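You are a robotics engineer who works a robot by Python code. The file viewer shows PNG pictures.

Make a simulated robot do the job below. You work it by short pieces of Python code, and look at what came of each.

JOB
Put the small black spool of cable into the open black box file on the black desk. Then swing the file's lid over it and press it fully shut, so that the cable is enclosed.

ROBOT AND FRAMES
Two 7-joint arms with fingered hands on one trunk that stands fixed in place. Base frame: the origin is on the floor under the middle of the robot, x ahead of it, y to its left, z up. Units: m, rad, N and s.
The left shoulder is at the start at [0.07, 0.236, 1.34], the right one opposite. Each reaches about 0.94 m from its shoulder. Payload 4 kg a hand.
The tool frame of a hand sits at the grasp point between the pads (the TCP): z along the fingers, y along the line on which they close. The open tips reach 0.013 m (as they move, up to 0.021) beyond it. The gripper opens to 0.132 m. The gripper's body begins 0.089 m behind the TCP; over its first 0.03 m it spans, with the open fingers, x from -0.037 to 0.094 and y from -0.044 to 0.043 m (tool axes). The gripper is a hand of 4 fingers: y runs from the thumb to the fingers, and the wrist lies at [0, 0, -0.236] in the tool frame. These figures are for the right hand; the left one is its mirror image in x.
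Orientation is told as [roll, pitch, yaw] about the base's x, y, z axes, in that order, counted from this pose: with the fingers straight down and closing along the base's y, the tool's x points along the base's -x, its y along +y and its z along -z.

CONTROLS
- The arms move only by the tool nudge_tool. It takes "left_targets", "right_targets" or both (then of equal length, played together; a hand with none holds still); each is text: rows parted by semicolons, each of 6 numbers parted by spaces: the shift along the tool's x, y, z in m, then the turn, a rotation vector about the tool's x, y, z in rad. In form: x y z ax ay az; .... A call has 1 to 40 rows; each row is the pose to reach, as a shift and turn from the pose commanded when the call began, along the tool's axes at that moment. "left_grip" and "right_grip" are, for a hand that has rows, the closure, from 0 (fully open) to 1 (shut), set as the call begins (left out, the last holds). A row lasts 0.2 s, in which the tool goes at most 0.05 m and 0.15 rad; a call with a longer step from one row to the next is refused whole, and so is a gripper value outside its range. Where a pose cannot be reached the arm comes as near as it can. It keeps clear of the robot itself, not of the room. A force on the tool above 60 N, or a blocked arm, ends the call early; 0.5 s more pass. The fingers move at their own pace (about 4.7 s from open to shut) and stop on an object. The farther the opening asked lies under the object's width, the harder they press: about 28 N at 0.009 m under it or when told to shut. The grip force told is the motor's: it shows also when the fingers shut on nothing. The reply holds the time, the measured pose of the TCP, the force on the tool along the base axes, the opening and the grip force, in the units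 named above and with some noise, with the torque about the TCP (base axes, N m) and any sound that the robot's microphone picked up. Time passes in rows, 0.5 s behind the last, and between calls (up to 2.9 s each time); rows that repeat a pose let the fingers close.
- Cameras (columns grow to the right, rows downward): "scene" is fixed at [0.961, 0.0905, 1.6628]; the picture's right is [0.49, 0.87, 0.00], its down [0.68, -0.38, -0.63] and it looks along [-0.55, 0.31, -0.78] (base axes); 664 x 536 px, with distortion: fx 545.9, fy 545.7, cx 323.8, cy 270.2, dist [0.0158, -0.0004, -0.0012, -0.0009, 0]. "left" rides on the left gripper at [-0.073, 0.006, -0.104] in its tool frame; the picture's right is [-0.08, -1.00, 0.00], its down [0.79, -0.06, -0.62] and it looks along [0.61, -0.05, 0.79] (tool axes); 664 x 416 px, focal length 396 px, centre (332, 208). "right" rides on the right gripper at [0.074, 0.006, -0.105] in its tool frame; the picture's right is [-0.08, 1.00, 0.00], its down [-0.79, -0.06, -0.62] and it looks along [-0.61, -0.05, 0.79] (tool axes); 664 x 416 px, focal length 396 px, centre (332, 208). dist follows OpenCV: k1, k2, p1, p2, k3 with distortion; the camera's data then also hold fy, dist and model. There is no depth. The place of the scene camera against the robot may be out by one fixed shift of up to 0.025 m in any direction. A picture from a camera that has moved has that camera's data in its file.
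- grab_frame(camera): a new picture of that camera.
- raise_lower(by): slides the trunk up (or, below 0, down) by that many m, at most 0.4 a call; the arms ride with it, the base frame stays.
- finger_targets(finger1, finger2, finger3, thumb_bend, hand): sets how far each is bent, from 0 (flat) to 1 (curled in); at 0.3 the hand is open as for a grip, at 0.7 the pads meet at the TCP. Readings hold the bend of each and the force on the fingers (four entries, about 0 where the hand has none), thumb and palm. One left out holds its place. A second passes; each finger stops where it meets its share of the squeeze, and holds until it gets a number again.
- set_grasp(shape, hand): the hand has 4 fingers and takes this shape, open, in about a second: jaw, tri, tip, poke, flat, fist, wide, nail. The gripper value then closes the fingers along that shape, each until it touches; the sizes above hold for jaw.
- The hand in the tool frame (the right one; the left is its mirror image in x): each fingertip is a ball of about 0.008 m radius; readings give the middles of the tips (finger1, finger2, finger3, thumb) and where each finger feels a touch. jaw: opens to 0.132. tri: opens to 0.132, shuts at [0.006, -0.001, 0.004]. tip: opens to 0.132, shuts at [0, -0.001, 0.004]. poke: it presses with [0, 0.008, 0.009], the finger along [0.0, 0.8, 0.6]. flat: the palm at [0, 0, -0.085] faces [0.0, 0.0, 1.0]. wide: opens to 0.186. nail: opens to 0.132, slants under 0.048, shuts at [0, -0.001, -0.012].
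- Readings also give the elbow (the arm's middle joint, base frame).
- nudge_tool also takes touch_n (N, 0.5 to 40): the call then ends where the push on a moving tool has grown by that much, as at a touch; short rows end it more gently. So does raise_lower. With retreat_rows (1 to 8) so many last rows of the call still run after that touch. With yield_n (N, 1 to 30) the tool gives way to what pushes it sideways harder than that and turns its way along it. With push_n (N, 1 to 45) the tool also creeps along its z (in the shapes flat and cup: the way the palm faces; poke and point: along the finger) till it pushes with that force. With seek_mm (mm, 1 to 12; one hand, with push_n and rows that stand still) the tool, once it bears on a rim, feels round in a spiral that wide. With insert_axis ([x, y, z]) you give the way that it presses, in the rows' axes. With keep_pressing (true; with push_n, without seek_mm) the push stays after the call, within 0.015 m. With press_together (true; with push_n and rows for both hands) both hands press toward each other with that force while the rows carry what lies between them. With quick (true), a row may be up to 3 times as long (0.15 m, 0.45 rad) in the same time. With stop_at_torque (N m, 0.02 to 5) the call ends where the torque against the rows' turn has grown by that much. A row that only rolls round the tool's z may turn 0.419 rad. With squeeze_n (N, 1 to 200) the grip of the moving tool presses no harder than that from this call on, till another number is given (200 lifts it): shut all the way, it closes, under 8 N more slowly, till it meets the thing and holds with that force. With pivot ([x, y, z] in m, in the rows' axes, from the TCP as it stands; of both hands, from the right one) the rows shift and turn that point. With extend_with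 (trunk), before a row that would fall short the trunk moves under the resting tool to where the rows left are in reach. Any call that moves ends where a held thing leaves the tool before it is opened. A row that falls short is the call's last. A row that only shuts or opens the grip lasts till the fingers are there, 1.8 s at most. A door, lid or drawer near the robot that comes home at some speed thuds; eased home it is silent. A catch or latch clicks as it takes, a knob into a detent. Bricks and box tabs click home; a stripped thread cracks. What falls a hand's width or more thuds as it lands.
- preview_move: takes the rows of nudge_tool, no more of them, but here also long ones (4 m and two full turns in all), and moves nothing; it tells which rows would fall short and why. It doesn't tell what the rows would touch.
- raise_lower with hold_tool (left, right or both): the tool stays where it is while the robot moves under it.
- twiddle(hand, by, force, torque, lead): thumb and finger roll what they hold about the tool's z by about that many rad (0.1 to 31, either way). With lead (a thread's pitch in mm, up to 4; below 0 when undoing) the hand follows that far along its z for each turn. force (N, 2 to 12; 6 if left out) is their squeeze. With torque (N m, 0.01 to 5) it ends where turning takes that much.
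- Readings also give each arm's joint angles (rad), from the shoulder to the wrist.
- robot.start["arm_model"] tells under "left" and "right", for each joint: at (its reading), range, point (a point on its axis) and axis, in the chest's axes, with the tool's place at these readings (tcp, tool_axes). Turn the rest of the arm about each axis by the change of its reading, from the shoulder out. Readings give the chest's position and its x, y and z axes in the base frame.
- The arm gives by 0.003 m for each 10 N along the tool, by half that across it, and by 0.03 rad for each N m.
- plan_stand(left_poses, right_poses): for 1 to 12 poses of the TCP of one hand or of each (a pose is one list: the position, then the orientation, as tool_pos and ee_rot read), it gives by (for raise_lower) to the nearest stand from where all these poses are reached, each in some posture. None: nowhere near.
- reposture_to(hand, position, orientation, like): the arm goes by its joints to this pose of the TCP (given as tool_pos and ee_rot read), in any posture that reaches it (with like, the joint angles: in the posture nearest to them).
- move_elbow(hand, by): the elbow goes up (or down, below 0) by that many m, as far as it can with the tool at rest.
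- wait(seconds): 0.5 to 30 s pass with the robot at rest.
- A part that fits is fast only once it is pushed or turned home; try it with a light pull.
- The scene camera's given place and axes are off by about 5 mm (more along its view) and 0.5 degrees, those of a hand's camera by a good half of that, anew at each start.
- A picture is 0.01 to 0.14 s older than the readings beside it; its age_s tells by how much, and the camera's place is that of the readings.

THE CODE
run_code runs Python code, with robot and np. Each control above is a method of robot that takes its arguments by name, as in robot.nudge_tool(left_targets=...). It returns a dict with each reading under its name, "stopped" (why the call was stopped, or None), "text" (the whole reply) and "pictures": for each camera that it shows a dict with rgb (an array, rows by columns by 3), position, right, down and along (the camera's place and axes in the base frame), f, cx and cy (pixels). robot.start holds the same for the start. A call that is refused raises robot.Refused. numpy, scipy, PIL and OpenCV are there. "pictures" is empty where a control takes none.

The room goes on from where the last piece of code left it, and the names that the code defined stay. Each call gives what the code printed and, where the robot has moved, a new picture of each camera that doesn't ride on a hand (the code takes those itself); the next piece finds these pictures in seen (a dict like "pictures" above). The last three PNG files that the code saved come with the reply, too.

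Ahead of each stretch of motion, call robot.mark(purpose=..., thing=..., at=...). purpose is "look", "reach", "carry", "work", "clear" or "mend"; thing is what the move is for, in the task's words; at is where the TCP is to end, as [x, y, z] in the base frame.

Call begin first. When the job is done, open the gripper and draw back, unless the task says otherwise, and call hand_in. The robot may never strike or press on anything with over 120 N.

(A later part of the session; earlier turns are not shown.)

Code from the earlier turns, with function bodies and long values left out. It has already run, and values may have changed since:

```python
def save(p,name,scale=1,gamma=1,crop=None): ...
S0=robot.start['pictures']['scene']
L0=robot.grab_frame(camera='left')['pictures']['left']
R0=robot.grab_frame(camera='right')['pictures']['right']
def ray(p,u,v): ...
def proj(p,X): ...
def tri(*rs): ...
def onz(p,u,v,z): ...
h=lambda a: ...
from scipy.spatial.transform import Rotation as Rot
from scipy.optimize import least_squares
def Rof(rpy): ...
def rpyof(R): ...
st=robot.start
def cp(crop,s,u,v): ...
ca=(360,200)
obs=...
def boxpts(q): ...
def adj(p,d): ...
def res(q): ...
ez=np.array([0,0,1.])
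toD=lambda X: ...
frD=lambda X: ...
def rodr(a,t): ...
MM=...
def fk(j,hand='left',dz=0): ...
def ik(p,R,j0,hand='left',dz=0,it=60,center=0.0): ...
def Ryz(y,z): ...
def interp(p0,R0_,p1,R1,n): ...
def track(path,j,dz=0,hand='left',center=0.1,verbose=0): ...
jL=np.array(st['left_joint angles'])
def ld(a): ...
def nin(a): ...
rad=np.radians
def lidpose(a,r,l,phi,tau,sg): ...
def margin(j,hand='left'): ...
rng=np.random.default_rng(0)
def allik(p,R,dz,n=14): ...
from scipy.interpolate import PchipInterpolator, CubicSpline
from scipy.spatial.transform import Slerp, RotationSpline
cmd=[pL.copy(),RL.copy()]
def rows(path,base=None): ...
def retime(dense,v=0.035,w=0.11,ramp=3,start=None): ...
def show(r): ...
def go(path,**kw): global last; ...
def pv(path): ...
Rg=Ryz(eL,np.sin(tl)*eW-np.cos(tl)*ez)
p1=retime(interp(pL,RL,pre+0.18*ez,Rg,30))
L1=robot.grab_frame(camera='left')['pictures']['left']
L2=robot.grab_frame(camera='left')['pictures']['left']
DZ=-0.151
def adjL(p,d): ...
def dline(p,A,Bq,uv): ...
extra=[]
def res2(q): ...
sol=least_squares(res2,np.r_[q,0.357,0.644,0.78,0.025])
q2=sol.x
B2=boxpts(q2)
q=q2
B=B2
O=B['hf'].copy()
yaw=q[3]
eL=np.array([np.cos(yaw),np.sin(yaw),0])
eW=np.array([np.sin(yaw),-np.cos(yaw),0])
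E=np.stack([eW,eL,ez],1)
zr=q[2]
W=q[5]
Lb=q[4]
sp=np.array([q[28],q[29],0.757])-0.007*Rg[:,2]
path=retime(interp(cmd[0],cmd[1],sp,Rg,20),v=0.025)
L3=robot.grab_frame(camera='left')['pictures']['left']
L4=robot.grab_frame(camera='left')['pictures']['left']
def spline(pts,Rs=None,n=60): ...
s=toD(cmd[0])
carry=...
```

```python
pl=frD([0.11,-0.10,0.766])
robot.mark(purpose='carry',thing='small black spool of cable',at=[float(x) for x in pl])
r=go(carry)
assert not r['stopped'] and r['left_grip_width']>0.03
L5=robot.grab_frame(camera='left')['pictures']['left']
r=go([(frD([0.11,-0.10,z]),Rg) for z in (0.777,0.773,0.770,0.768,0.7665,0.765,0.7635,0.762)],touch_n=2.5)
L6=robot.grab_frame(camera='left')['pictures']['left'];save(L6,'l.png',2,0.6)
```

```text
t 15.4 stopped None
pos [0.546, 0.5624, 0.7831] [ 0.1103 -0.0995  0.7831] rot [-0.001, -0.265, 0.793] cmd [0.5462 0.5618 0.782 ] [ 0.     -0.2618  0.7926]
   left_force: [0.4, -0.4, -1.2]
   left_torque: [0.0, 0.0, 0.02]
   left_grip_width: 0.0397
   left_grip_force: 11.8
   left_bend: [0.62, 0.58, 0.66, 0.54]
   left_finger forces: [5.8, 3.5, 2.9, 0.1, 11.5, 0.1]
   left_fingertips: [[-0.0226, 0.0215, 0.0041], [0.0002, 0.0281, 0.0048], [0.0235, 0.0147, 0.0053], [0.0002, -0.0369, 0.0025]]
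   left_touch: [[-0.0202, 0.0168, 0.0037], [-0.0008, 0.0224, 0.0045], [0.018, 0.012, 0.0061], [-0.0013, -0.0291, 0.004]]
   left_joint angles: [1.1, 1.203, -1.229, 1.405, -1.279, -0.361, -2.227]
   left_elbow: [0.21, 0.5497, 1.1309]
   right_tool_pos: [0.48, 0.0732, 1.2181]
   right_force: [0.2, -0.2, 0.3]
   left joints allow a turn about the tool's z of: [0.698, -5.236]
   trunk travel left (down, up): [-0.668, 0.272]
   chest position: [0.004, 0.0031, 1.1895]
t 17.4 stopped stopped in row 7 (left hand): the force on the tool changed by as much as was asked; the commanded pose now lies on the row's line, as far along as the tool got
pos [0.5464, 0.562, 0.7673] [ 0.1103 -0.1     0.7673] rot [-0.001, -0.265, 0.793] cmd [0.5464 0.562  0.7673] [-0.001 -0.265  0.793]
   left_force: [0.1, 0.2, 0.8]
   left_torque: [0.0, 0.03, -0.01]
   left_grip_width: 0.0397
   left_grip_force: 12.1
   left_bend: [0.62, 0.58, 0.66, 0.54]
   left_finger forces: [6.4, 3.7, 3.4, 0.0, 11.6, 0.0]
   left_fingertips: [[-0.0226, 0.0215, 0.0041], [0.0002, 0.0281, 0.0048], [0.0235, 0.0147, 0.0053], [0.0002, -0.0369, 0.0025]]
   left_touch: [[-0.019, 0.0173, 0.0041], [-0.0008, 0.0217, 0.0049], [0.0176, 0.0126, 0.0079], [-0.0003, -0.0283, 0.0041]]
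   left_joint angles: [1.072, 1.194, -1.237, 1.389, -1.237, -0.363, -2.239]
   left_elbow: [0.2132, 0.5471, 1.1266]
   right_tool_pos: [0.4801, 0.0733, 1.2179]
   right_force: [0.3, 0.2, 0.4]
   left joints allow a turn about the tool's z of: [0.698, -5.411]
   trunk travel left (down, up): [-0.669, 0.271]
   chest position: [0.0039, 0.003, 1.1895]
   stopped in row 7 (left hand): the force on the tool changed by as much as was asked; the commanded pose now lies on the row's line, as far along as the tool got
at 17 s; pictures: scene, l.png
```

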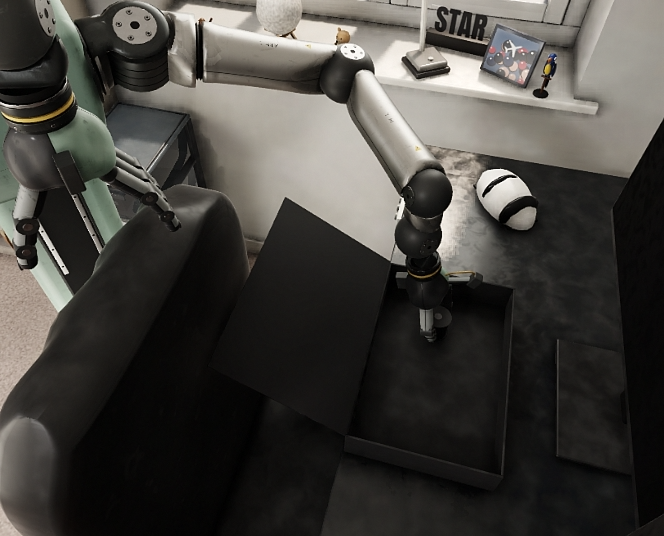

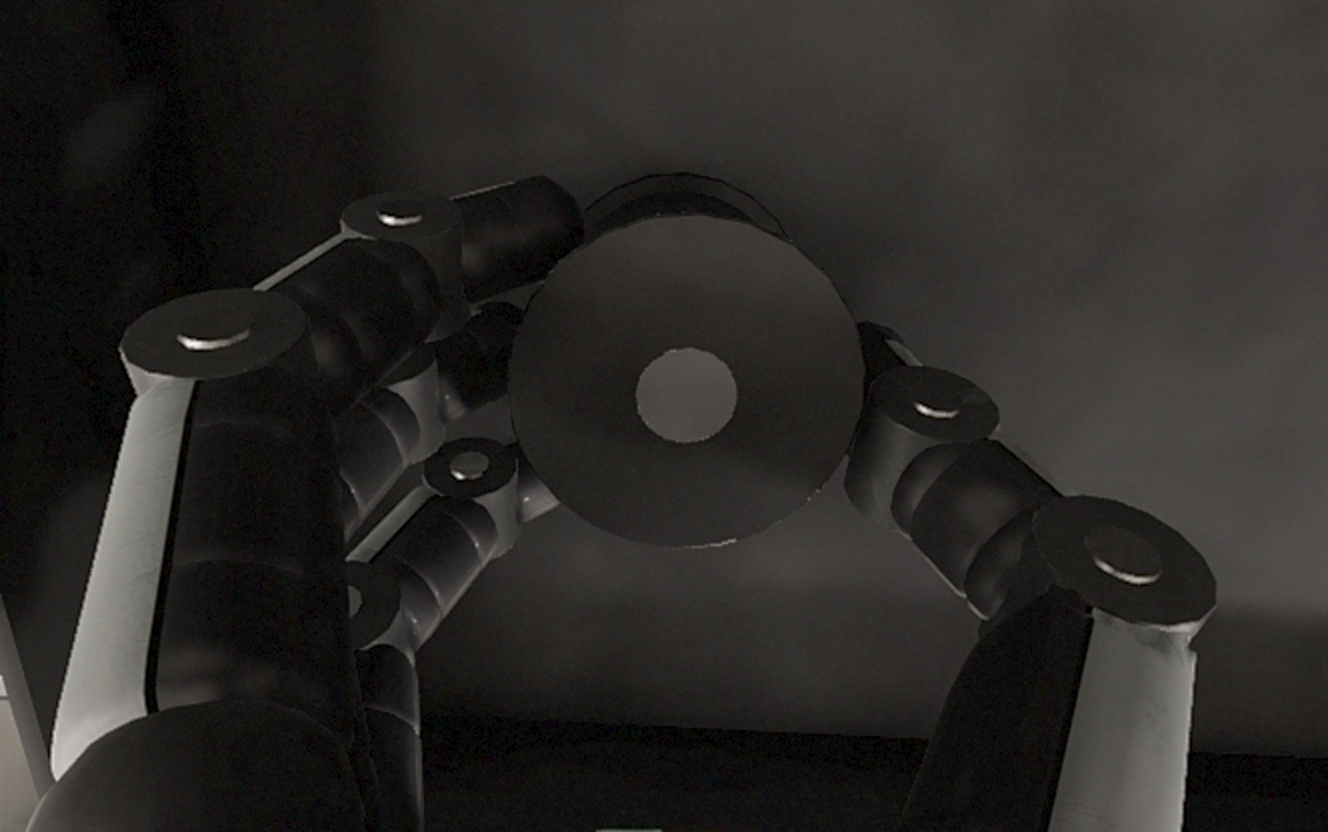

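```python
CT=dict(position=np.array([-0.073,0.006,-0.104]),right=np.array([-0.078,-0.997,0]),down=np.array([0.786,-0.062,-0.615]),along=np.array([0.613,-0.048,0.788]),f=396,cx=332,cy=208)
CT=adjL(CT,q[14:20])
def onx(u,v,x):
    o,d=ray(CT,h(u),h(v));return o+d*(x-o[0])/d[0]
for nm,x,L in(('f1 .3',-0.032,[(65,355),(122,213)]),('f1 .42',-0.032,[(52,356),(200,215)]),('f1 .62',-0.032,[(216,329),(401,211)]),('th .3',-0.009,[(1131,556),(1123,410)]),('th .43',-0.009,[(1180,580),(1039,408)]),('th .54',-0.009,[(1123,555),(936,402)])):
    print(nm,[onx(u,v,x)[1:] for u,v in L])
print((proj(CT,[[-0.0235,0.0541,0.0064],[0,-0.0552,0.0029]])+.5)*2)
def swing(angs,r=0.2,l=-0.025,ph=(35,5,-15),ta=(22,8,-12)):
    fp=PchipInterpolator([6,90,149.5],ph);ft=PchipInterpolator([6,90,149.5],ta)
    return [lidpose(a,r,l,float(fp(a)),float(ft(a)),-1) for a in angs]
up=frD([0.085,-0.09,0.87])
for ph in((35,5,-15),(25,10,0),(45,20,0),(15,0,0)):
    p1_,R1_=lidpose(149.5,0.2,0.06,ph[2],-12,-1)
    path=[(up,Rg)]+interp(up,Rg,p1_,R1_,4)+swing(np.linspace(149.5,6,16),ph=ph)
    print(ph);pv(path)
```

```text
f1 .3 [array([ 0.0594, -0.0493]), array([ 0.0696, -0.0205])]
f1 .42 [array([ 0.0603, -0.0496]), array([ 0.0611, -0.0195])]
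f1 .62 [array([ 0.0487, -0.0435]), array([ 0.0388, -0.0142])]
th .3 [array([-0.0518, -0.0444]), array([-0.0648, -0.0146])]
th .43 [array([-0.0561, -0.0478]), array([-0.0516, -0.0155])]
th .54 [array([-0.0509, -0.0443]), array([-0.0361, -0.0157])]
[[ 342.3479  200.7335]
 [1001.416   386.8053]]
(35, 5, -15)
left hand would fall short: row 18, 21 (row 18: joint 1, 3 at its end (1 is at the shoulder); short by 0.034 m and 5.829 rad; another posture of the arm reaches the last pose; with extend_with the robot looks for a place from which the rows are in reach)
left fingertips at the last pose, as now bent (base frame): [[0.563, 0.652, 0.833], [0.569, 0.674, 0.842], [0.569, 0.698, 0.831], [0.548, 0.682, 0.782]]
(25, 10, 0)
left hand would fall short: row 18, 19, 20, 21 (row 18: joint 1, 3 at its end (1 is at the shoulder); short by 0.034 m and 5.899 rad; another posture of the arm reaches the last pose; with extend_with the robot looks for a place from which the rows are in reach)
left fingertips at the last pose, as now bent (base frame): [[0.558, 0.651, 0.833], [0.568, 0.671, 0.841], [0.572, 0.695, 0.831], [0.548, 0.684, 0.782]]
(45, 20, 0)
left hand would fall short: row 16, 17, 18, 19, 20, 21 (row 16: joint 3 at its end (1 is at the shoulder); short by 0.032 m and 5.62 rad; another posture of the arm reaches the last pose; with extend_with the robot looks for a place from which the rows are in reach)
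left fingertips at the last pose, as now bent (base frame): [[0.567, 0.654, 0.833], [0.569, 0.676, 0.842], [0.565, 0.7, 0.831], [0.547, 0.68, 0.782]]
(15, 0, 0)
left hand would fall short: row 18, 19, 20, 21 (row 18: joint 1, 3 at its end (1 is at the shoulder); short by 0.027 m and 0.14 rad; another posture of the arm reaches the last pose; with extend_with the robot looks for a place from which the rows are in reach)
left fingertips at the last pose, as now bent (base frame): [[0.554, 0.651, 0.832], [0.567, 0.669, 0.841], [0.575, 0.692, 0.831], [0.549, 0.686, 0.782]]
at 17 s; pictures: scene
```

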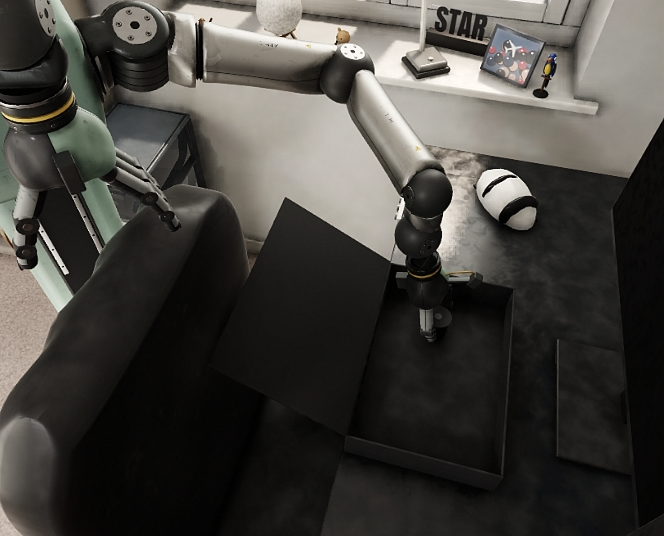

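```python
import time
def pvt(path): return robot.preview_move(left_targets=rows(path))['text'].split('\n')[0]
t0=time.time()
for ph in((35,-20,-15),(35,-30,-30),(25,-15,0),(35,-10,10),(40,0,15),(35,-35,-10),(20,-30,-30),(35,15,25)):
  for ta in((25,10,-12),(25,25,-20),(25,-10,-25)):
    p1_,R1_=lidpose(149.5,0.2,0.06,ph[2],ta[2],-1)
    path=[(up,Rg)]+interp(up,Rg,p1_,R1_,4)+swing(np.linspace(149.5,6,16),ph=ph,ta=ta)
    print(ph,ta,pvt(path)[:130])
  if time.time()-t0>100:break
print(time.time()-t0)
```

```text
(35, -20, -15) (25, 10, -12) left hand would fall short: row 19 (row 19: joint 3, 4 at its end (1 is at the shoulder); short by 0.023 m and 3.91 rad; another p
(35, -20, -15) (25, 25, -20) left hand would fall short: row 19 (row 19: joint 3, 4 at its end (1 is at the shoulder); short by 0.023 m and 3.944 rad; another 
(35, -20, -15) (25, -10, -25) left hand would fall short: row 16, 17, 18, 19, 20, 21 (row 16: joint 3 at its end (1 is at the shoulder); short by 0.029 m and 0.
(35, -30, -30) (25, 10, -12) left hand would fall short: row 19 (row 19: joint 3, 4 at its end (1 is at the shoulder); short by 0.024 m and 3.979 rad; another 
(35, -30, -30) (25, 25, -20) left hand would fall short: row 19 (row 19: joint 3, 4 at its end (1 is at the shoulder); short by 0.024 m and 4.014 rad; another 
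(35, -30, -30) (25, -10, -25) left hand would fall short: row 19, 20, 21 (row 19: the arm is stretched; short by 0.032 m and 5.585 rad; another posture of the a
(25, -15, 0) (25, 10, -12) left hand would fall short: row 18, 19 (row 18: joint 3 at its end (1 is at the shoulder); short by 0.023 m and 0.14 rad; another 
(25, -15, 0) (25, 25, -20) left hand would fall short: row 19 (row 19: joint 3, 4 at its end (1 is at the shoulder); short by 0.024 m and 4.049 rad; another 
(25, -15, 0) (25, -10, -25) left hand would fall short: row 16, 17, 18, 19, 20, 21 (row 16: joint 3 at its end (1 is at the shoulder); short by 0.033 m and 0.
(35, -10, 10) (25, 10, -12) left hand would fall short: row 18, 19, 20, 21 (row 18: joint 1, 3 at its end (1 is at the shoulder); short by 0.01 m and 0.052 ra
(35, -10, 10) (25, 25, -20) left hand would fall short: row 19 (row 19: joint 3, 4 at its end (1 is at the shoulder); short by 0.023 m and 3.892 rad; another 
(35, -10, 10) (25, -10, -25) left hand would fall short: row 15, 16, 17, 18, 19, 20, 21 (row 15: joint 3 at its end (1 is at the shoulder); short by 0.012 m an
(40, 0, 15) (25, 10, -12) left hand would fall short: row 18 (row 18: joint 1, 3 at its end (1 is at the shoulder); short by 0.034 m and 5.864 rad; another 
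(40, 0, 15) (25, 25, -20) left hand would fall short: row 18, 19, 20, 21 (row 18: joint 7 at its end (1 is at the shoulder); short by 0.013 m and 2.199 rad;
(40, 0, 15) (25, -10, -25) left hand would fall short: row 15, 16, 17, 18, 19, 20, 21 (row 15: joint 3 at its end (1 is at the shoulder); short by 0.033 m an
(35, -35, -10) (25, 10, -12) left hand would fall short: row 19 (row 19: joint 3, 4 at its end (1 is at the shoulder); short by 0.023 m and 4.102 rad; another 
(35, -35, -10) (25, 25, -20) left hand would fall short: row 19 (row 19: joint 3, 4 at its end (1 is at the shoulder); short by 0.024 m and 4.119 rad; another 
(35, -35, -10) (25, -10, -25) left hand would fall short: row 14, 16, 17, 18, 19, 20, 21 (row 14: joint 5 at its end (1 is at the shoulder); short by 0.017 m an
(20, -30, -30) (25, 10, -12) left hand would fall short: row 20, 21 (row 20: the arm is stretched; short by 0.03 m and 5.463 rad; another posture of the arm re
(20, -30, -30) (25, 25, -20) left hand would fall short: row 20, 21 (row 20: the arm is stretched; short by 0.03 m and 5.341 rad; another posture of the arm re
(20, -30, -30) (25, -10, -25) left hand would fall short: row 20 (row 20: the arm is stretched; short by 0.033 m and 5.777 rad; another posture of the arm reach
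(35, 15, 25) (25, 10, -12) left hand would fall short: row 17, 18, 19, 20, 21 (row 17: joint 3 at its end (1 is at the shoulder); short by 0.033 m and 5.707 
(35, 15, 25) (25, 25, -20) left hand would fall short: row 17, 18, 19, 20, 21 (row 17: joint 7 at its end (1 is at the shoulder); short by 0.012 m and 2.129 
(35, 15, 25) (25, -10, -25) left hand would fall short: row 13, 14, 15, 16, 17, 18, 20, 21 (row 13: joint 3 at its end (1 is at the shoulder); short by 0.03 m
13.089779376983643
at 17 s; pictures: scene
```

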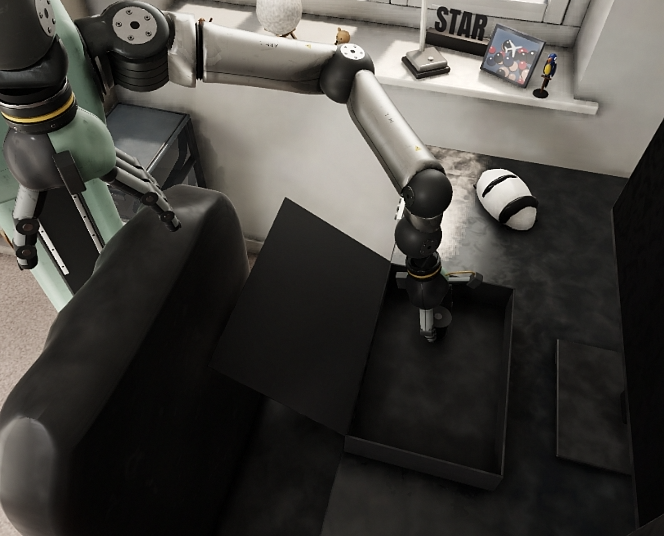

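```python
jg=np.array([0.405,1.766,-1.019,1.806,-0.775,-0.164,-2.243])
print(track(p1,jL,0,center=0)[-1],track(carry,jg,DZ,center=0)[-1])
def manifold(p,R,n=40):
    lo,hi=MM['left']['rng'].T;S=[]
    for k in range(n):
        j,e=ik(p,R,rng.uniform(lo,hi),dz=DZ,it=40,center=0)
        if e<1e-3 and all(np.abs(j-s_).max()>0.3 for s_ in S):S.append(j)
    S.sort(key=lambda j:j[0]);return S
for ph in((35,5,-15),(35,15,10)):
  path=swing(np.linspace(149.5,6,30),r=0.21,ph=ph,ta=(25,10,-12))
  print(ph)
  for j in manifold(*path[0]):
    o=track(path,j,DZ,center=0);J=np.array([a for a,b in o])
    print(np.round(j,2),'elb',np.round(toD(fk(j,dz=DZ)[2][3]),2),'maxerr %.3f'%max(b for a,b in o),'marg %.2f'%min(margin(a).min() for a in J),'end',np.round(J[-1],2),np.round(toD(fk(J[-1],dz=DZ)[2][3]),2))
```

```text
(array([ 0.6331,  1.999 , -0.9456,  2.0003, -1.0381, -0.0122, -2.1764]), np.float64(6.230308241910901e-07)) (array([ 1.1453,  1.1936, -1.2948,  1.3793, -1.2608, -0.3368, -2.2319]), np.float64(0.0001185000667814749))
(35, 5, -15)
[-1.06  0.46  1.09  2.15 -1.05  0.62 -2.06] elb [-0.51  0.31  1.03] maxerr 0.000 marg 0.10 end [ 0.05  0.8   0.66  0.98 -1.04  0.1   0.22] [-0.25  0.17  0.96]
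[-0.76  0.35  1.21  2.11 -1.44  0.51 -2.13] elb [-0.5   0.26  0.95] maxerr 0.000 marg 0.02 end [ 0.12  0.75  0.77  0.94 -1.14 -0.01  0.11] [-0.24  0.15  0.96]
[-0.49  1.97 -1.36  2.12  1.4   0.53 -1.43] elb [-0.18  0.2   1.28] maxerr 0.000 marg 0.02 end [ 0.67  1.44 -1.58  1.12  0.58  0.4   1.6 ] [-0.18  0.21  1.13]
[-0.19  1.96 -1.55  2.13  1.24  0.57 -1.46] elb [-0.21  0.23  1.29] maxerr 0.000 marg 0.02 end [ 0.67  1.44 -1.58  1.12  0.58  0.4   1.6 ] [-0.18  0.21  1.13]
[ 0.51  2.03 -1.95  2.16  0.83  0.67 -1.55] elb [-0.28  0.29  1.3 ] maxerr 0.000 marg 0.07 end [ 1.32  1.37 -2.48  1.06  0.82  0.29  1.82] [-0.16  0.19  1.14]
[ 0.84  2.12 -2.09  2.18  0.56  0.7  -1.62] elb [-0.33  0.32  1.28] maxerr 0.022 marg 0.02 end [ 2.95  2.29 -2.55  1.21 -0.82  0.21  0.46] [-0.28  0.21  0.97]
[ 1.54  2.43 -2.18  2.18 -0.27  0.73 -1.85] elb [-0.46  0.36  1.18] maxerr 0.022 marg 0.02 end [ 2.95  2.29 -2.55  1.21 -0.82  0.21  0.46] [-0.28  0.21  0.97]
[ 1.77  2.54 -2.14  2.17 -0.61  0.7  -1.95] elb [-0.49  0.35  1.12] maxerr 0.022 marg 0.02 end [ 2.95  2.29 -2.55  1.21 -0.82  0.21  0.46] [-0.28  0.21  0.97]
[ 2.94  1.18  1.6   2.13  1.25  0.57 -1.46] elb [-0.21  0.23  1.29] maxerr 0.044 marg 0.02 end [2.95 1.68 2.55 1.24 0.43 0.39 1.46] [-0.2   0.24  1.13]
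(35, 15, 10)
[-1.08  0.86  0.86  1.79 -1.09  1.09 -2.4 ] elb [-0.38  0.33  1.07] maxerr 0.000 marg 0.07 end [ 0.09  0.77  0.73  0.96 -1.1   0.04  0.16] [-0.24  0.16  0.96]
[-0.88  0.78  0.89  1.74 -1.4   0.98 -2.53] elb [-0.39  0.31  1.03] maxerr 0.000 marg 0.02 end [ 0.13  0.75  0.79  0.93 -1.15 -0.03  0.1 ] [-0.24  0.15  0.95]
[-0.41  1.76 -1.18  1.73  1.44  0.96 -1.16] elb [-0.2   0.23  1.22] maxerr 0.009 marg 0.02 end [ 1.34  1.36 -2.52  1.06  0.83  0.28  1.83] [-0.16  0.19  1.14]
[ 0.44  1.77 -1.84  1.78  1.15  1.08 -1.27] elb [-0.23  0.27  1.22] maxerr 0.009 marg 0.02 end [ 1.34  1.36 -2.52  1.06  0.83  0.28  1.83] [-0.16  0.19  1.14]
[ 0.82  1.83 -2.1   1.81  0.92  1.13 -1.38] elb [-0.26  0.29  1.22] maxerr 0.009 marg 0.02 end [ 1.34  1.36 -2.52  1.06  0.83  0.28  1.83] [-0.16  0.19  1.14]
[ 1.46  2.06 -2.29  1.87  0.01  1.21 -1.85] elb [-0.34  0.33  1.18] maxerr 0.022 marg 0.02 end [ 2.95  2.29 -2.55  1.21 -0.82  0.21  0.46] [-0.28  0.21  0.97]
[ 1.97  2.25 -2.29  1.81 -0.94  1.13 -2.33] elb [-0.38  0.33  1.09] maxerr 0.022 marg 0.02 end [ 2.95  2.29 -2.55  1.21 -0.82  0.21  0.46] [-0.28  0.21  0.97]
[ 2.28  2.37 -2.25  1.73 -1.43  0.97 -2.54] elb [-0.39  0.31  1.02] maxerr 0.022 marg 0.02 end [ 2.95  2.29 -2.55  1.21 -0.82  0.21  0.46] [-0.28  0.21  0.97]
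[ 2.76  1.39  1.94  1.73  1.44  0.97 -1.16] elb [-0.2   0.24  1.22] maxerr 0.075 marg 0.02 end [2.95 1.68 2.55 1.24 0.43 0.39 1.46] [-0.2   0.24  1.13]
at 17 s; pictures: none, as the robot has not moved
```

```python
def ikfix(p,R,j0,k,val):
    idx=[i for i in range(7) if i!=k]
    def f(x):
        j=np.insert(x,k,val);pp,RR,_,_=fk(j,dz=DZ);return np.r_[p-pp,0.3*Rot.from_matrix(R@RR.T).as_rotvec()]
    s_=least_squares(f,np.array(j0)[idx]);return np.insert(s_.x,k,val),s_.cost
out=[]
for ph in((35,5,-15),(35,-10,-25),(35,-20,-30),(40,0,-30),(35,15,-10),(40,10,-30),(35,-10,-10)):
 for ta in((25,10,-12),(25,0,0),(25,20,10),(25,-5,-20)):
  path=swing(np.linspace(149.5,6,24),r=0.21,ph=ph,ta=ta)
  for j1 in(-0.3,0.1,0.4):
    j,c=ikfix(*path[0],[0.2,2.0,-1.8,2.15,1.0,0.6,-1.5],0,j1)
    if c>1e-7 or margin(j).min()<0.03:continue
    o=track(path,j,DZ,center=0);J=np.array([a for a,b in o])
    out.append((min(margin(a).min() for a in J),ph,ta,j,max(b for a,b in o),J[-1],np.abs(np.diff(J,axis=0)).max()))
out.sort(key=lambda x:-x[0])
for o in out[:16]:print(round(o[0],2),o[1],o[2],np.round(o[3],2),round(o[4],3),np.round(o[5],2),round(o[6],2))
```

```text
0.43 (35, -10, -10) (25, 10, -12) [ 0.4   1.97 -1.88  2.09  0.94  0.74 -1.5 ] 0.0 [ 0.95  1.43 -1.93  1.11  0.65  0.37  1.67] 0.18
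0.26 (35, -10, -10) (25, 10, -12) [ 0.1   1.94 -1.7   2.07  1.11  0.7  -1.45] 0.0 [ 0.62  1.44 -1.52  1.13  0.56  0.4   1.59] 0.18
0.23 (35, -10, -25) (25, 10, -12) [ 0.1   2.04 -1.77  2.29  1.06  0.43 -1.56] 0.0 [ 0.7   1.44 -1.62  1.12  0.59  0.4   1.61] 0.18
0.22 (35, -10, -25) (25, 10, -12) [ 0.4   2.08 -1.93  2.3   0.87  0.46 -1.59] 0.0 [ 1.04  1.42 -2.05  1.1   0.68  0.36  1.7 ] 0.17
0.19 (35, 5, -15) (25, 10, -12) [ 0.4   2.01 -1.9   2.16  0.91  0.65 -1.53] 0.0 [ 1.15  1.41 -2.21  1.09  0.73  0.34  1.73] 0.2
0.17 (35, -20, -30) (25, 10, -12) [-0.3   2.04 -1.56  2.35  1.28  0.31 -1.57] 0.0 [ 0.17  1.43 -0.95  1.15  0.43  0.44  1.48] 0.19
0.16 (35, -20, -30) (25, 10, -12) [ 0.1   2.06 -1.79  2.36  1.05  0.34 -1.6 ] 0.0 [ 0.57  1.44 -1.46  1.13  0.55  0.41  1.58] 0.18
0.16 (40, 0, -30) (25, 10, -12) [ 0.1   2.06 -1.79  2.36  1.05  0.34 -1.6 ] 0.0 [ 0.79  1.47 -1.73  1.21  0.59  0.26  1.62] 0.2
0.15 (35, -20, -30) (25, 10, -12) [ 0.4   2.11 -1.94  2.36  0.85  0.37 -1.62] 0.0 [ 0.87  1.44 -1.83  1.11  0.63  0.38  1.65] 0.19
0.15 (40, 0, -30) (25, 10, -12) [ 0.4   2.11 -1.94  2.36  0.85  0.37 -1.62] 0.0 [ 1.21  1.44 -2.24  1.19  0.68  0.22  1.7 ] 0.19
0.15 (35, -20, -30) (25, -5, -20) [-0.3   2.17 -1.5   2.37  1.13  0.31 -1.49] 0.0 [ 0.42  1.44 -1.27  1.14  0.51  0.42  1.55] 0.22
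0.12 (35, -10, -25) (25, 10, -12) [-0.3   2.02 -1.54  2.27  1.28  0.39 -1.53] 0.0 [ 0.3   1.44 -1.12  1.14  0.48  0.43  1.52] 0.19
0.06 (35, -20, -30) (25, 0, 0) [ 0.1   1.85 -1.92  2.3   1.35  0.35 -1.68] 0.0 [ 0.68  1.44 -1.59  1.12  0.58  0.4   1.61] 0.46
0.05 (35, 5, -15) (25, 10, -12) [ 0.1   1.98 -1.73  2.14  1.09  0.61 -1.49] 0.0 [ 0.76  1.44 -1.69  1.12  0.6   0.39  1.62] 0.2
0.04 (35, -10, -10) (25, -5, -20) [-0.3   2.04 -1.4   2.09  1.17  0.65 -1.41] 0.0 [ 0.54  1.44 -1.42  1.13  0.54  0.41  1.58] 0.21
0.02 (35, 5, -15) (25, 10, -12) [-0.3   1.96 -1.48  2.13  1.3   0.56 -1.45] 0.0 [ 0.67  1.44 -1.58  1.12  0.58  0.4   1.6 ] 0.2
at 17 s; pictures: none, as the robot has not moved
```

```python
PH=(35,-12,-10);TA=(25,12,-12);RR_=0.21
sw=swing(np.linspace(149.5,6,30),r=RR_,ph=PH,ta=TA)
jgr,c=ikfix(*sw[0],[0.2,2.0,-1.8,2.15,1.0,0.6,-1.5],0,0.25)
ppre,Rpre=lidpose(149.5,RR_,0.06,PH[2],TA[2],-1);ppre=ppre+0.01*nin(rad(149.5))
jpre=track(interp(*sw[0],ppre,Rpre,6),jgr,DZ,center=0)[-1][0];print(jpre)
robot.mark(purpose='clear',thing='small black spool of cable',at=[float(x) for x in frD([0.06,-0.03,0.89])])
r=go([tuple(cmd)],left_grip=0.38)
assert r['left_grip_width']>0.072
outp=retime(spline([cmd[0],frD([0.107,-0.099,0.815]),frD([0.095,-0.085,0.855]),frD([0.06,-0.03,0.89])]),v=0.035,ramp=2)
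r=go(outp)
L7=robot.grab_frame(camera='left')['pictures']['left'];save(L7,'l.png',2,0.6)
jn=np.array(r['left_joint angles'])
hp=np.array([[x,y,0.013] for x in(-0.032,0.032) for y in(0.058,)]+[[0,-0.058,0.013],[-0.094,0,-0.089]])
for s_ in np.linspace(0,1,11):
    p,R,P,A=fk(jn+(jpre-jn)*s_,dz=DZ);pts=p+hp@R.T
    print(round(s_,1),np.round(toD(p),3),'l',np.round(toD(pts)[:,1],3),'n',np.round((pts-frD([0,0,zr]))@nin(rad(149.5)),3),'elb',np.round(toD(P[3]),2))
```

```text
[ 0.3321  1.9395 -2.0249  1.8578  1.3174  0.8748 -1.257 ]
t 19.3 stopped None
pos [0.5466, 0.5618, 0.767] [ 0.1103 -0.1003  0.767 ] rot [-0.001, -0.266, 0.793] cmd [0.5464 0.562  0.7673] [-0.001 -0.265  0.793]
   left_force: [-0.3, 0.7, 0.4]
   left_mean force: [-0.13, 0.06, 0.36]
   left_torque: [0.0, 0.03, -0.01]
   left_grip_width: 0.0826
   left_grip_force: 0.0
   left_bend: [0.45, 0.46, 0.45, 0.44]
   left_finger forces: [0.1, 0.0, 0.0, 0.1, 0.0, 0.0]
   left_fingertips: [[-0.0229, 0.0486, 0.005], [-0.0001, 0.048, 0.0053], [0.023, 0.0485, 0.0049], [0.0001, -0.0545, 0.0043]]
   left_joint angles: [1.072, 1.194, -1.239, 1.391, -1.236, -0.365, -2.239]
   left_elbow: [0.2132, 0.5471, 1.1266]
   right_tool_pos: [0.4801, 0.0732, 1.218]
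   right_force: [-0.2, -0.4, -1.1]
   left joints allow a turn about the tool's z of: [0.698, -5.411]
   trunk travel left (down, up): [-0.669, 0.271]
   chest position: [0.004, 0.003, 1.1895]
t 21.0 stopped None
pos [0.4629, 0.5784, 0.8903] [ 0.063  -0.0293  0.8903] rot [-0.002, -0.266, 0.793] cmd [0.4613 0.5758 0.89  ] [-0.001 -0.265  0.793]
   left_force: [-0.9, -0.4, 0.3]
   left_torque: [0.0, 0.0, 0.0]
   left_grip_width: 0.0822
   left_grip_force: 0.0
   left_bend: [0.45, 0.46, 0.45, 0.45]
   left_finger forces: [0.0, 0.1, 0.0, 0.0, 0.0, 0.0]
   left_fingertips: [[-0.0229, 0.0486, 0.005], [-0.0001, 0.048, 0.0053], [0.023, 0.0485, 0.0049], [0.0009, -0.0511, 0.0036]]
   left_joint angles: [1.484, 1.494, -1.456, 1.768, -1.466, -0.236, -2.091]
   left_elbow: [0.1285, 0.5773, 1.1886]
   right_tool_pos: [0.4802, 0.0732, 1.2178]
   right_force: [-0.1, -0.3, -0.5]
   left joints allow a turn about the tool's z of: [0.873, -5.061]
   trunk travel left (down, up): [-0.669, 0.271]
   chest position: [0.0029, 0.003, 1.191]
0.0 [ 0.058 -0.029  0.89 ] l [ 0.029  0.029 -0.087 -0.028] n [0.124 0.078 0.101 0.239] elb [-0.17  0.21  1.19]
0.1 [ 0.042 -0.054  0.838] l [ 0.005 -0.004 -0.113 -0.026] n [0.055 0.014 0.059 0.182] elb [-0.18  0.22  1.18]
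0.2 [ 0.024 -0.071  0.798] l [-0.014 -0.03  -0.128 -0.019] n [-0.002 -0.037  0.027  0.13 ] elb [-0.19  0.23  1.18]
0.3 [ 0.006 -0.079  0.772] l [-0.027 -0.049 -0.133 -0.006] n [-0.047 -0.075  0.005  0.085] elb [-0.2   0.25  1.18]
0.4 [-0.013 -0.078  0.759] l [-0.032 -0.057 -0.127  0.011] n [-0.078 -0.098 -0.007  0.048] elb [-0.22  0.26  1.19]
0.5 [-0.033 -0.068  0.759] l [-0.03  -0.057 -0.112  0.032] n [-0.096 -0.11  -0.01   0.02 ] elb [-0.23  0.27  1.2 ]
0.6 [-0.054 -0.051  0.771] l [-0.02  -0.046 -0.088  0.057] n [-0.103 -0.111 -0.005  0.003] elb [-0.23  0.27  1.21]
0.7 [-0.078 -0.027  0.794] l [-0.004 -0.028 -0.059  0.084] n [-0.099 -0.103  0.006 -0.004] elb [-0.24  0.28  1.22]
0.8 [-0.106  0.001  0.826] l [ 0.016 -0.004 -0.027  0.112] n [-0.088 -0.089  0.022 -0.001] elb [-0.25  0.28  1.24]
0.9 [-0.139  0.031  0.866] l [0.04  0.024 0.005 0.138] n [-0.07  -0.07   0.042  0.01 ] elb [-0.25  0.28  1.26]
1.0 [-0.176  0.06   0.912] l [0.065 0.054 0.036 0.162] n [-0.049 -0.049  0.064  0.029] elb [-0.25  0.28  1.28]
at 21 s; pictures: scene, l.png
```

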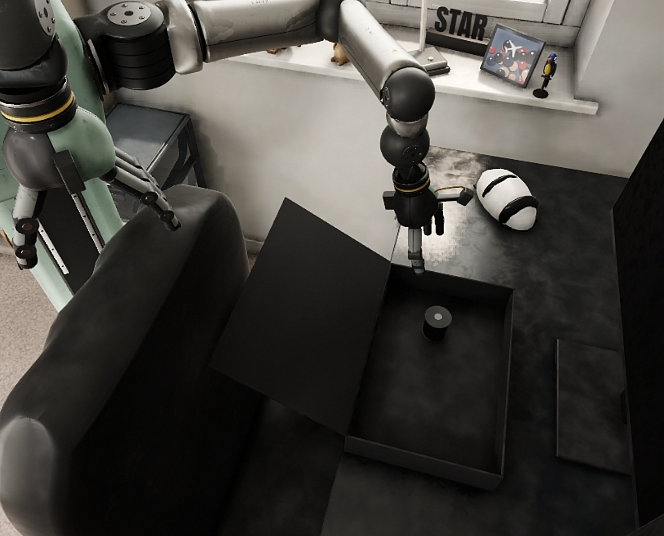

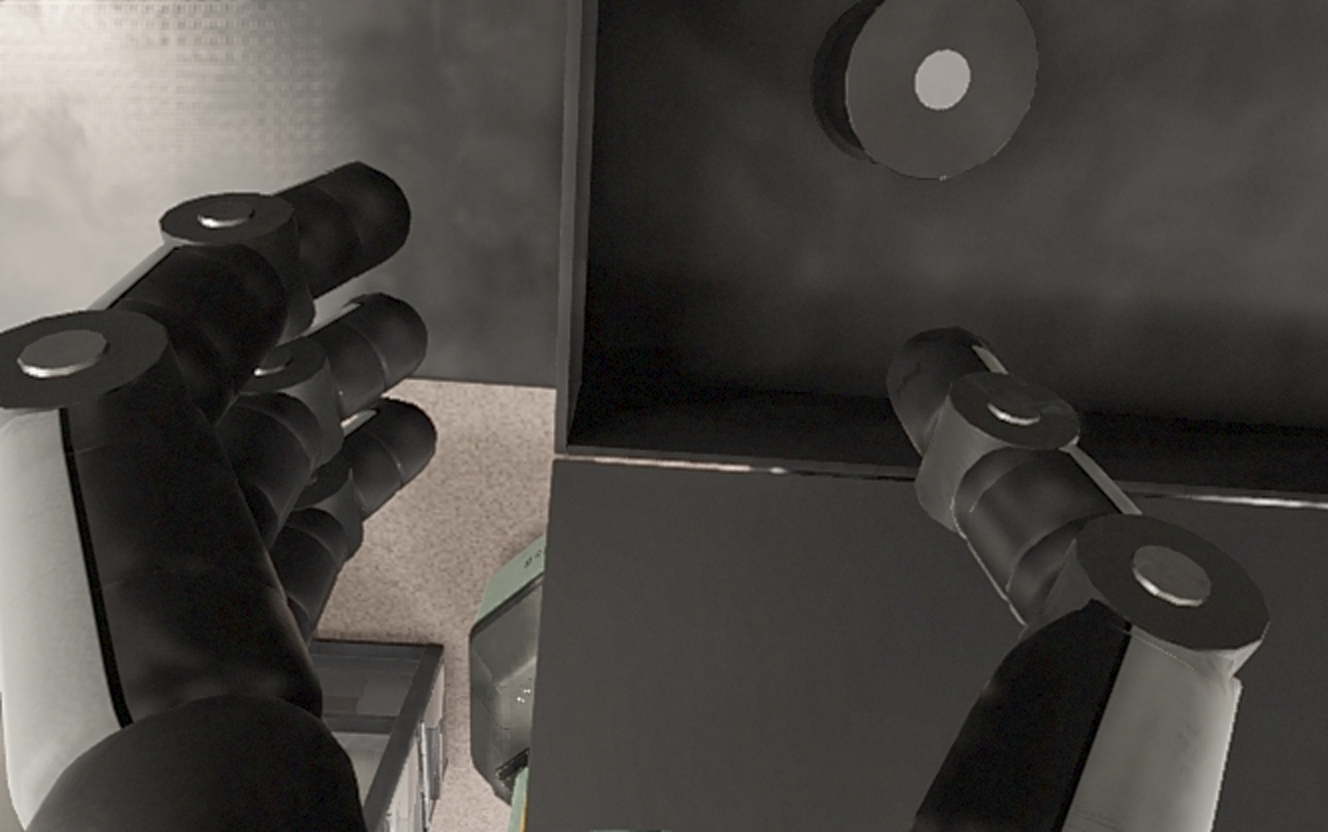

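```python
hp=np.array([[-0.032,0.058,0.013],[0.032,0.058,0.013],[-0.032,0.07,-0.03],[0.032,0.07,-0.03],[0,-0.058,0.013],[0,-0.04,0.013],[-0.11,0,-0.089]])
a0=rad(149.5)
def clear(p,R):
    pts=p+hp@R.T;D=toD(pts);rel=pts-frD([0,0,zr])
    rr=rel@ld(a0);n=rel@nin(a0)
    dl=np.sqrt(np.maximum(D[:,1],0)**2+n**2+(rr-np.clip(rr,0,W))**2)
    db=np.linalg.norm(D-np.clip(D,[0,-Lb,0],[W,0,zr]),axis=1)
    return min(dl.min(),db.min())
rv=Rot.from_matrix(Rpre@cmd[1].T).as_rotvec();cands=[]
for fr in(0.3,0.45,0.6):
  for pm in([-0.04,0.05,0.94],[-0.07,0.06,0.95],[-0.10,0.07,0.95]):
    Rm=Rot.from_rotvec(rv*fr).as_matrix()@cmd[1];pm_=frD(pm)
    for j1 in(-0.7,-0.4,-0.1):
      jm,c=ikfix(pm_,Rm,[j1,2.0,-0.8,2.0,0.2,0.3,-1.7],0,j1)
      if c>1e-7:continue
      F=[fk(jn+(jm-jn)*s_,dz=DZ)[:2] for s_ in np.linspace(0,1,11)]
      leg2=interp(pm_,Rm,ppre,Rpre,10)
      o=track(leg2+interp(ppre,Rpre,*sw[0],4),jm,DZ,center=0)
      print(fr,pm,np.round(jm,2),'clr %.3f %.3f'%(min(clear(*f) for f in F),min(clear(*f) for f in leg2)),'minz %.3f'%min(f[0][2] for f in F),'grasp',np.round(o[-1][0],2),'m %.2f'%min(margin(a).min() for a,b in o))
      cands.append((pm_,Rm,jm))
```

```text
0.3 [-0.04, 0.05, 0.94] [-0.7   2.73 -1.28  2.03  1.04  0.34 -1.43] clr 0.000 0.061 minz 0.787 grasp [ 0.28  1.96 -1.81  2.08  1.01  0.72 -1.48] m 0.02
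0.3 [-0.04, 0.05, 0.94] [-0.4   2.64 -1.17  2.06  0.65  0.43 -1.55] clr 0.015 0.061 minz 0.807 grasp [ 0.26  1.95 -1.8   2.08  1.02  0.72 -1.47] m 0.02
0.3 [-0.04, 0.05, 0.94] [-0.1   2.53 -1.08  2.08  0.24  0.48 -1.68] clr 0.026 0.061 minz 0.826 grasp [ 0.57  2.   -1.97  2.09  0.82  0.76 -1.53] m 0.09
0.3 [-0.07, 0.06, 0.95] [-0.7   2.76 -1.37  2.12  1.1   0.34 -1.51] clr 0.000 0.061 minz 0.781 grasp [ 0.59  2.01 -1.98  2.1   0.81  0.77 -1.53] m 0.02
0.3 [-0.07, 0.06, 0.95] [-0.4   2.7  -1.26  2.15  0.72  0.42 -1.6 ] clr 0.010 0.061 minz 0.802 grasp [ 0.57  2.   -1.97  2.09  0.82  0.76 -1.53] m 0.02
0.3 [-0.07, 0.06, 0.95] [-0.1   2.61 -1.17  2.16  0.33  0.47 -1.71] clr 0.024 0.061 minz 0.822 grasp [ 0.56  2.   -1.97  2.09  0.82  0.76 -1.53] m 0.02
0.3 [-0.1, 0.07, 0.95] [-0.7   2.76 -1.44  2.21  1.12  0.34 -1.61] clr 0.000 0.061 minz 0.774 grasp [ 0.81  2.06 -2.08  2.11  0.63  0.79 -1.59] m 0.02
0.3 [-0.1, 0.07, 0.95] [-0.4   2.72 -1.34  2.23  0.76  0.41 -1.68] clr 0.005 0.061 minz 0.795 grasp [ 0.8   2.06 -2.07  2.11  0.63  0.79 -1.59] m 0.02
0.3 [-0.1, 0.07, 0.95] [-0.1   2.65 -1.26  2.24  0.38  0.45 -1.76] clr 0.019 0.061 minz 0.816 grasp [ 0.8   2.06 -2.08  2.11  0.63  0.79 -1.59] m 0.02
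0.45 [-0.04, 0.05, 0.94] [-0.7   2.56 -1.31  1.9   1.24  0.42 -1.32] clr 0.000 0.061 minz 0.777 grasp [ 0.06  1.94 -1.67  2.07  1.13  0.69 -1.44] m 0.02
0.45 [-0.04, 0.05, 0.94] [-0.4   2.49 -1.24  1.94  0.87  0.54 -1.43] clr 0.003 0.061 minz 0.795 grasp [ 0.06  1.94 -1.67  2.07  1.13  0.69 -1.44] m 0.02
0.45 [-0.04, 0.05, 0.94] [-0.1   2.42 -1.2   1.97  0.49  0.61 -1.57] clr 0.016 0.061 minz 0.813 grasp [ 0.4   1.97 -1.88  2.09  0.94  0.74 -1.5 ] m 0.18
0.45 [-0.07, 0.06, 0.95] [-0.7   2.58 -1.4   1.99  1.29  0.43 -1.39] clr 0.000 0.061 minz 0.770 grasp [ 0.06  1.94 -1.67  2.07  1.13  0.69 -1.44] m 0.02
0.45 [-0.07, 0.06, 0.95] [-0.4   2.54 -1.34  2.03  0.94  0.54 -1.48] clr 0.000 0.061 minz 0.790 grasp [ 0.06  1.94 -1.67  2.07  1.13  0.69 -1.44] m 0.02
0.45 [-0.07, 0.06, 0.95] [-0.1   2.49 -1.29  2.05  0.56  0.61 -1.6 ] clr 0.011 0.061 minz 0.809 grasp [ 0.38  1.97 -1.87  2.08  0.95  0.74 -1.49] m 0.12
0.45 [-0.1, 0.07, 0.95] [-0.7   2.59 -1.47  2.07  1.31  0.43 -1.49] clr 0.000 0.061 minz 0.763 grasp [ 0.06  1.94 -1.67  2.07  1.13  0.69 -1.44] m 0.02
0.45 [-0.1, 0.07, 0.95] [-0.4   2.56 -1.42  2.11  0.97  0.53 -1.56] clr 0.000 0.061 minz 0.781 grasp [ 0.06  1.94 -1.67  2.07  1.13  0.69 -1.44] m 0.02
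0.45 [-0.1, 0.07, 0.95] [-0.1   2.53 -1.38  2.13  0.61  0.6  -1.66] clr 0.004 0.061 minz 0.801 grasp [ 0.38  1.97 -1.87  2.08  0.95  0.74 -1.49] m 0.09
0.6 [-0.04, 0.05, 0.94] [-0.7   2.37 -1.31  1.75  1.42  0.48 -1.17] clr 0.000 0.061 minz 0.770 grasp [ 0.06  1.94 -1.67  2.07  1.13  0.69 -1.44] m 0.02
0.6 [-0.04, 0.05, 0.94] [-0.4   2.33 -1.29  1.81  1.1   0.62 -1.27] clr 0.000 0.061 minz 0.785 grasp [ 0.06  1.94 -1.67  2.07  1.13  0.69 -1.44] m 0.02
0.6 [-0.04, 0.05, 0.94] [-0.1   2.29 -1.3   1.85  0.76  0.72 -1.4 ] clr 0.009 0.061 minz 0.801 grasp [ 0.19  1.95 -1.76  2.07  1.06  0.71 -1.46] m 0.11
0.6 [-0.07, 0.06, 0.95] [-0.7   2.4  -1.4   1.85  1.48  0.48 -1.24] clr 0.000 0.061 minz 0.762 grasp [ 0.06  1.94 -1.67  2.07  1.13  0.69 -1.44] m 0.02
0.6 [-0.07, 0.06, 0.95] [-0.4   2.38 -1.39  1.89  1.17  0.62 -1.32] clr 0.000 0.061 minz 0.778 grasp [ 0.06  1.94 -1.67  2.07  1.13  0.69 -1.44] m 0.02
0.6 [-0.07, 0.06, 0.95] [-0.1   2.35 -1.39  1.93  0.83  0.72 -1.44] clr 0.003 0.061 minz 0.795 grasp [ 0.19  1.95 -1.76  2.08  1.06  0.71 -1.46] m 0.11
0.6 [-0.1, 0.07, 0.95] [-0.7   2.4  -1.47  1.93  1.5   0.5  -1.34] clr 0.000 0.061 minz 0.752 grasp [ 0.06  1.94 -1.67  2.07  1.13  0.69 -1.44] m 0.02
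0.6 [-0.1, 0.07, 0.95] [-0.4   2.39 -1.47  1.97  1.19  0.62 -1.4 ] clr 0.000 0.061 minz 0.769 grasp [ 0.06  1.94 -1.67  2.07  1.13  0.69 -1.44] m 0.02
0.6 [-0.1, 0.07, 0.95] [-0.1   2.38 -1.48  2.01  0.86  0.71 -1.5 ] clr 0.000 0.061 minz 0.787 grasp [ 0.21  1.95 -1.77  2.08  1.05  0.71 -1.47] m 0.12
at 21 s; pictures: none, as the robot has not moved
```

```python
def jl(ja,jb,verb=False):
    F=[fk(ja+(jb-ja)*s_,dz=DZ) for s_ in np.linspace(0,1,11)]
    if verb:
        for f in F:print(np.round(toD(f[0]),3),'clr %.3f'%clear(*f[:2]),'elb',np.round(toD(f[2][3]),2),'wr',np.round(toD(f[2][5]),2))
    return min(clear(*f[:2]) for f in F),min(f[0][2] for f in F),sum(np.linalg.norm(a[0]-b[0]) for a,b in zip(F[:-1],F[1:]))
print('low elbow')
for ph in(-10,5):
  pp_,Rp_=lidpose(149.5,RR_,0.06,ph,-12,-1)
  for j1 in(-1.1,-0.9,-0.7):
    jm,c=ikfix(pp_,Rp_,[j1,0.6,1.0,2.0,-1.05,0.8,-2.1],0,j1);print(ph,np.round(jm,2),c<1e-7,np.round(jl(jn,jm),3))
jl(jn,jm,True)
print('nudge then reposture')
for fr,pm in((0.6,[-0.08,0.07,0.94]),(0.75,[-0.11,0.08,0.94]),(1,[-0.14,0.08,0.93])):
    Rm=Rot.from_rotvec(rv*fr).as_matrix()@cmd[1]
    jm=track(interp(*cmd,frD(pm),Rm,12),jn,DZ,center=0)[-1][0];print(fr,np.round(jm,2),np.round(jl(jm,jpre),3))
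print('pure nudge')
res_=[]
for k in range(120):
    pm=frD([rng.uniform(-0.15,0.05),rng.uniform(-0.03,0.1),rng.uniform(0.92,1.02)]);fr=rng.uniform(0,1)
    ex=rng.normal(0,0.3,3)
    Rm=Rot.from_rotvec(rv*fr+ex).as_matrix()@cmd[1]
    pa=interp(*cmd,pm,Rm,8)+interp(pm,Rm,ppre,Rpre,8)
    o=track(pa+interp(ppre,Rpre,*sw[0],2),jn,DZ,center=0)
    res_.append((o[-1][0][0],toD(pm),fr,ex@E,min(clear(*f) for f in pa),max(b for a,b in o)))
res_.sort(key=lambda x:x[0])
for x in res_[:8]:print(x)
```

```text
low elbow
-10 [-1.1   0.54  1.18  1.85 -1.32  0.87 -2.37] True [0.003 0.838 0.666]
-10 [-0.9   0.5   1.26  1.81 -1.59  0.74 -2.43] True [0.    0.862 0.639]
-10 [-0.7   0.46  1.36  1.76 -1.83  0.6  -2.46] True [0.001 0.889 0.613]
5 [-1.1   0.82  1.    1.58 -1.52  1.11 -2.76] True [0.    0.818 0.543]
5 [-0.9   0.76  1.05  1.52 -1.77  0.95 -2.83] True [0.    0.835 0.518]
5 [-0.7   0.68  1.13  1.46 -1.97  0.76 -2.83] True [0.002 0.858 0.499]
[ 0.058 -0.029  0.89 ] clr 0.078 elb [-0.17  0.21  1.19] wr [-0.   -0.03  1.12]
[ 0.032 -0.075  0.885] clr 0.063 elb [-0.16  0.19  1.17] wr [-0.   -0.06  1.12]
[-0.003 -0.116  0.876] clr 0.037 elb [-0.15  0.17  1.15] wr [-0.   -0.08  1.11]
[-0.044 -0.148  0.866] clr 0.006 elb [-0.15  0.16  1.12] wr [-0.01 -0.09  1.09]
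[-0.085 -0.168  0.86 ] clr 0.006 elb [-0.16  0.15  1.08] wr [-0.01 -0.09  1.07]
[-0.119 -0.172  0.858] clr 0.003 elb [-0.18  0.16  1.05] wr [-0.01 -0.07  1.04]
[-0.144 -0.161  0.86 ] clr 0.005 elb [-0.21  0.17  1.01] wr [-0.01 -0.03  1.  ]
[-0.159 -0.132  0.864] clr 0.002 elb [-0.24  0.19  0.99] wr [-0.02  0.03  0.97]
[-0.166 -0.085  0.871] clr 0.007 elb [-0.29  0.22  0.97] wr [-0.05  0.11  0.94]
[-0.172 -0.02   0.882] clr 0.019 elb [-0.34  0.25  0.97] wr [-0.08  0.2   0.93]
[-0.181  0.06   0.904] clr 0.053 elb [-0.4   0.28  0.99] wr [-0.14  0.29  0.94]
nudge then reposture
0.6 [ 1.62  2.23 -1.61  1.91 -1.14  0.63 -2.22] [0.034 0.881 0.217]
0.75 [ 1.65  2.34 -1.72  1.88 -1.06  0.81 -2.23] [0.056 0.889 0.184]
1 [ 1.73  2.43 -1.97  1.8  -0.88  1.08 -2.16] [0.06  0.894 0.139]
pure nudge
(np.float64(1.059488535034929), array([-0.1345,  0.097 ,  0.9311]), 0.49207843198311574, array([-0.4108, -0.387 ,  0.4289]), np.float64(0.06081594649710171), np.float64(7.364708208712808e-05))
(np.float64(1.1851297226916386), array([-0.0857,  0.0938,  1.0185]), 0.6026409664346928, array([-0.5538, -0.3274,  0.1762]), np.float64(0.06081594649710171), np.float64(0.00012831067492440748))
(np.float64(1.4010224896239052), array([-0.0352,  0.019 ,  0.9239]), 0.2161204928134729, array([ 0.4602, -0.4415, -0.1031]), np.float64(0.059659127556745434), np.float64(0.06488587958893138))
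(np.float64(1.4344740502244953), array([-0.1164,  0.0917,  0.9974]), 0.6529291850944683, array([-0.1802, -0.255 ,  0.3846]), np.float64(0.06081594649710171), np.float64(0.03072121479692406))
(np.float64(1.5619911469897305), array([-0.0613,  0.0264,  0.9231]), 0.21764153820011978, array([-0.4123, -0.6032,  0.3529]), np.float64(0.04065624253557634), np.float64(0.006068306164219322))
(np.float64(1.5627301881300926), array([-0.1438,  0.0193,  1.0067]), 0.13446391670740065, array([-0.3216, -0.3078, -0.2221]), np.float64(0.05735288524465603), np.float64(0.02148042815102503))
(np.float64(1.564244052103581), array([-0.1024,  0.0497,  0.9802]), 0.3813078882621621, array([ 0.1023,  0.0064, -0.0789]), np.float64(0.06081594649710171), np.float64(0.00018222304376422978))
(np.float64(1.5913223715930003), array([-0.1043,  0.0516,  0.9319]), 0.21301015446904314, array([ 0.4323,  0.6711, -0.3225]), np.float64(0.04051739980061743), np.float64(0.12651251707821204))
at 21 s; pictures: none, as the robot has not moved
```

```python
Rm=Rot.from_rotvec(rv*0.75).as_matrix()@cmd[1];pm=frD([-0.105,0.085,0.945])
pa=retime(interp(*cmd,pm,Rm,20),v=0.04,w=0.13,ramp=2);print(len(pa),min(clear(*f) for f in pa));t_=pvt(pa);print(t_)
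assert t_.startswith('every')
robot.mark(purpose='reach',thing="box file's lid",at=[float(x) for x in sw[0][0]])
r=go(pa,left_grip=0.5)
L8=robot.grab_frame(camera='left')['pictures']['left'];save(L8,'l.png',2,0.6)
jn=np.array(r['left_joint angles']);print(jl(jn,jpre,True))
```

```text
10 0.07441312343675525
every row is in reach
t 23.4 stopped None
pos [0.2623, 0.5403, 0.9433] [-0.1056  0.0859  0.9433] rot [-0.938, 0.312, 1.043] cmd [0.2634 0.5401 0.945 ] [-0.9347  0.3126  1.0402]
   left_force: [-0.4, -0.2, 0.3]
   left_torque: [-0.01, 0.02, -0.01]
   left_grip_width: 0.0661
   left_grip_force: 0.1
   left_bend: [0.5, 0.5, 0.5, 0.5]
   left_finger forces: [0.0, 0.1, 0.1, 0.0, 0.0, 0.0]
   left_fingertips: [[-0.0228, 0.0405, 0.005], [0.0008, 0.0413, 0.006], [0.0237, 0.041, 0.0056], [0.0002, -0.0429, 0.0043]]
   left_joint angles: [1.73, 2.344, -1.707, 1.852, -1.178, 0.791, -2.274]
   left_elbow: [-0.1489, 0.5035, 1.1519]
   right_tool_pos: [0.4799, 0.0733, 1.2178]
   right_force: [0.3, -0.8, 0.4]
   left joints allow a turn about the tool's z of: [0.873, -5.236]
   trunk travel left (down, up): [-0.669, 0.271]
   chest position: [0.0015, 0.003, 1.1896]
[-0.109  0.086  0.944] clr 0.098 elb [-0.42  0.35  1.15] wr [-0.12  0.28  1.08]
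[-0.086  0.08   0.934] clr 0.091 elb [-0.41  0.35  1.18] wr [-0.1   0.27  1.07]
[-0.07   0.073  0.923] clr 0.083 elb [-0.39  0.35  1.21] wr [-0.09  0.27  1.06]
[-0.061  0.066  0.913] clr 0.073 elb [-0.38  0.34  1.23] wr [-0.09  0.26  1.04]
[-0.06   0.058  0.903] clr 0.064 elb [-0.36  0.34  1.25] wr [-0.09  0.26  1.03]
[-0.066  0.052  0.895] clr 0.058 elb [-0.34  0.33  1.26] wr [-0.09  0.25  1.01]
[-0.079  0.047  0.89 ] clr 0.055 elb [-0.32  0.32  1.28] wr [-0.1   0.25  1.  ]
[-0.097  0.046  0.888] clr 0.058 elb [-0.3   0.31  1.28] wr [-0.12  0.26  0.99]
[-0.12   0.047  0.89 ] clr 0.058 elb [-0.29  0.29  1.28] wr [-0.14  0.27  0.98]
[-0.147  0.052  0.898] clr 0.056 elb [-0.27  0.28  1.28] wr [-0.16  0.28  0.97]
[-0.176  0.06   0.912] clr 0.061 elb [-0.25  0.28  1.28] wr [-0.19  0.29  0.97]
(np.float64(0.0554106100148396), np.float64(0.8878845235176525), np.float64(0.20363469830277223))
at 23 s; pictures: scene, l.png
```

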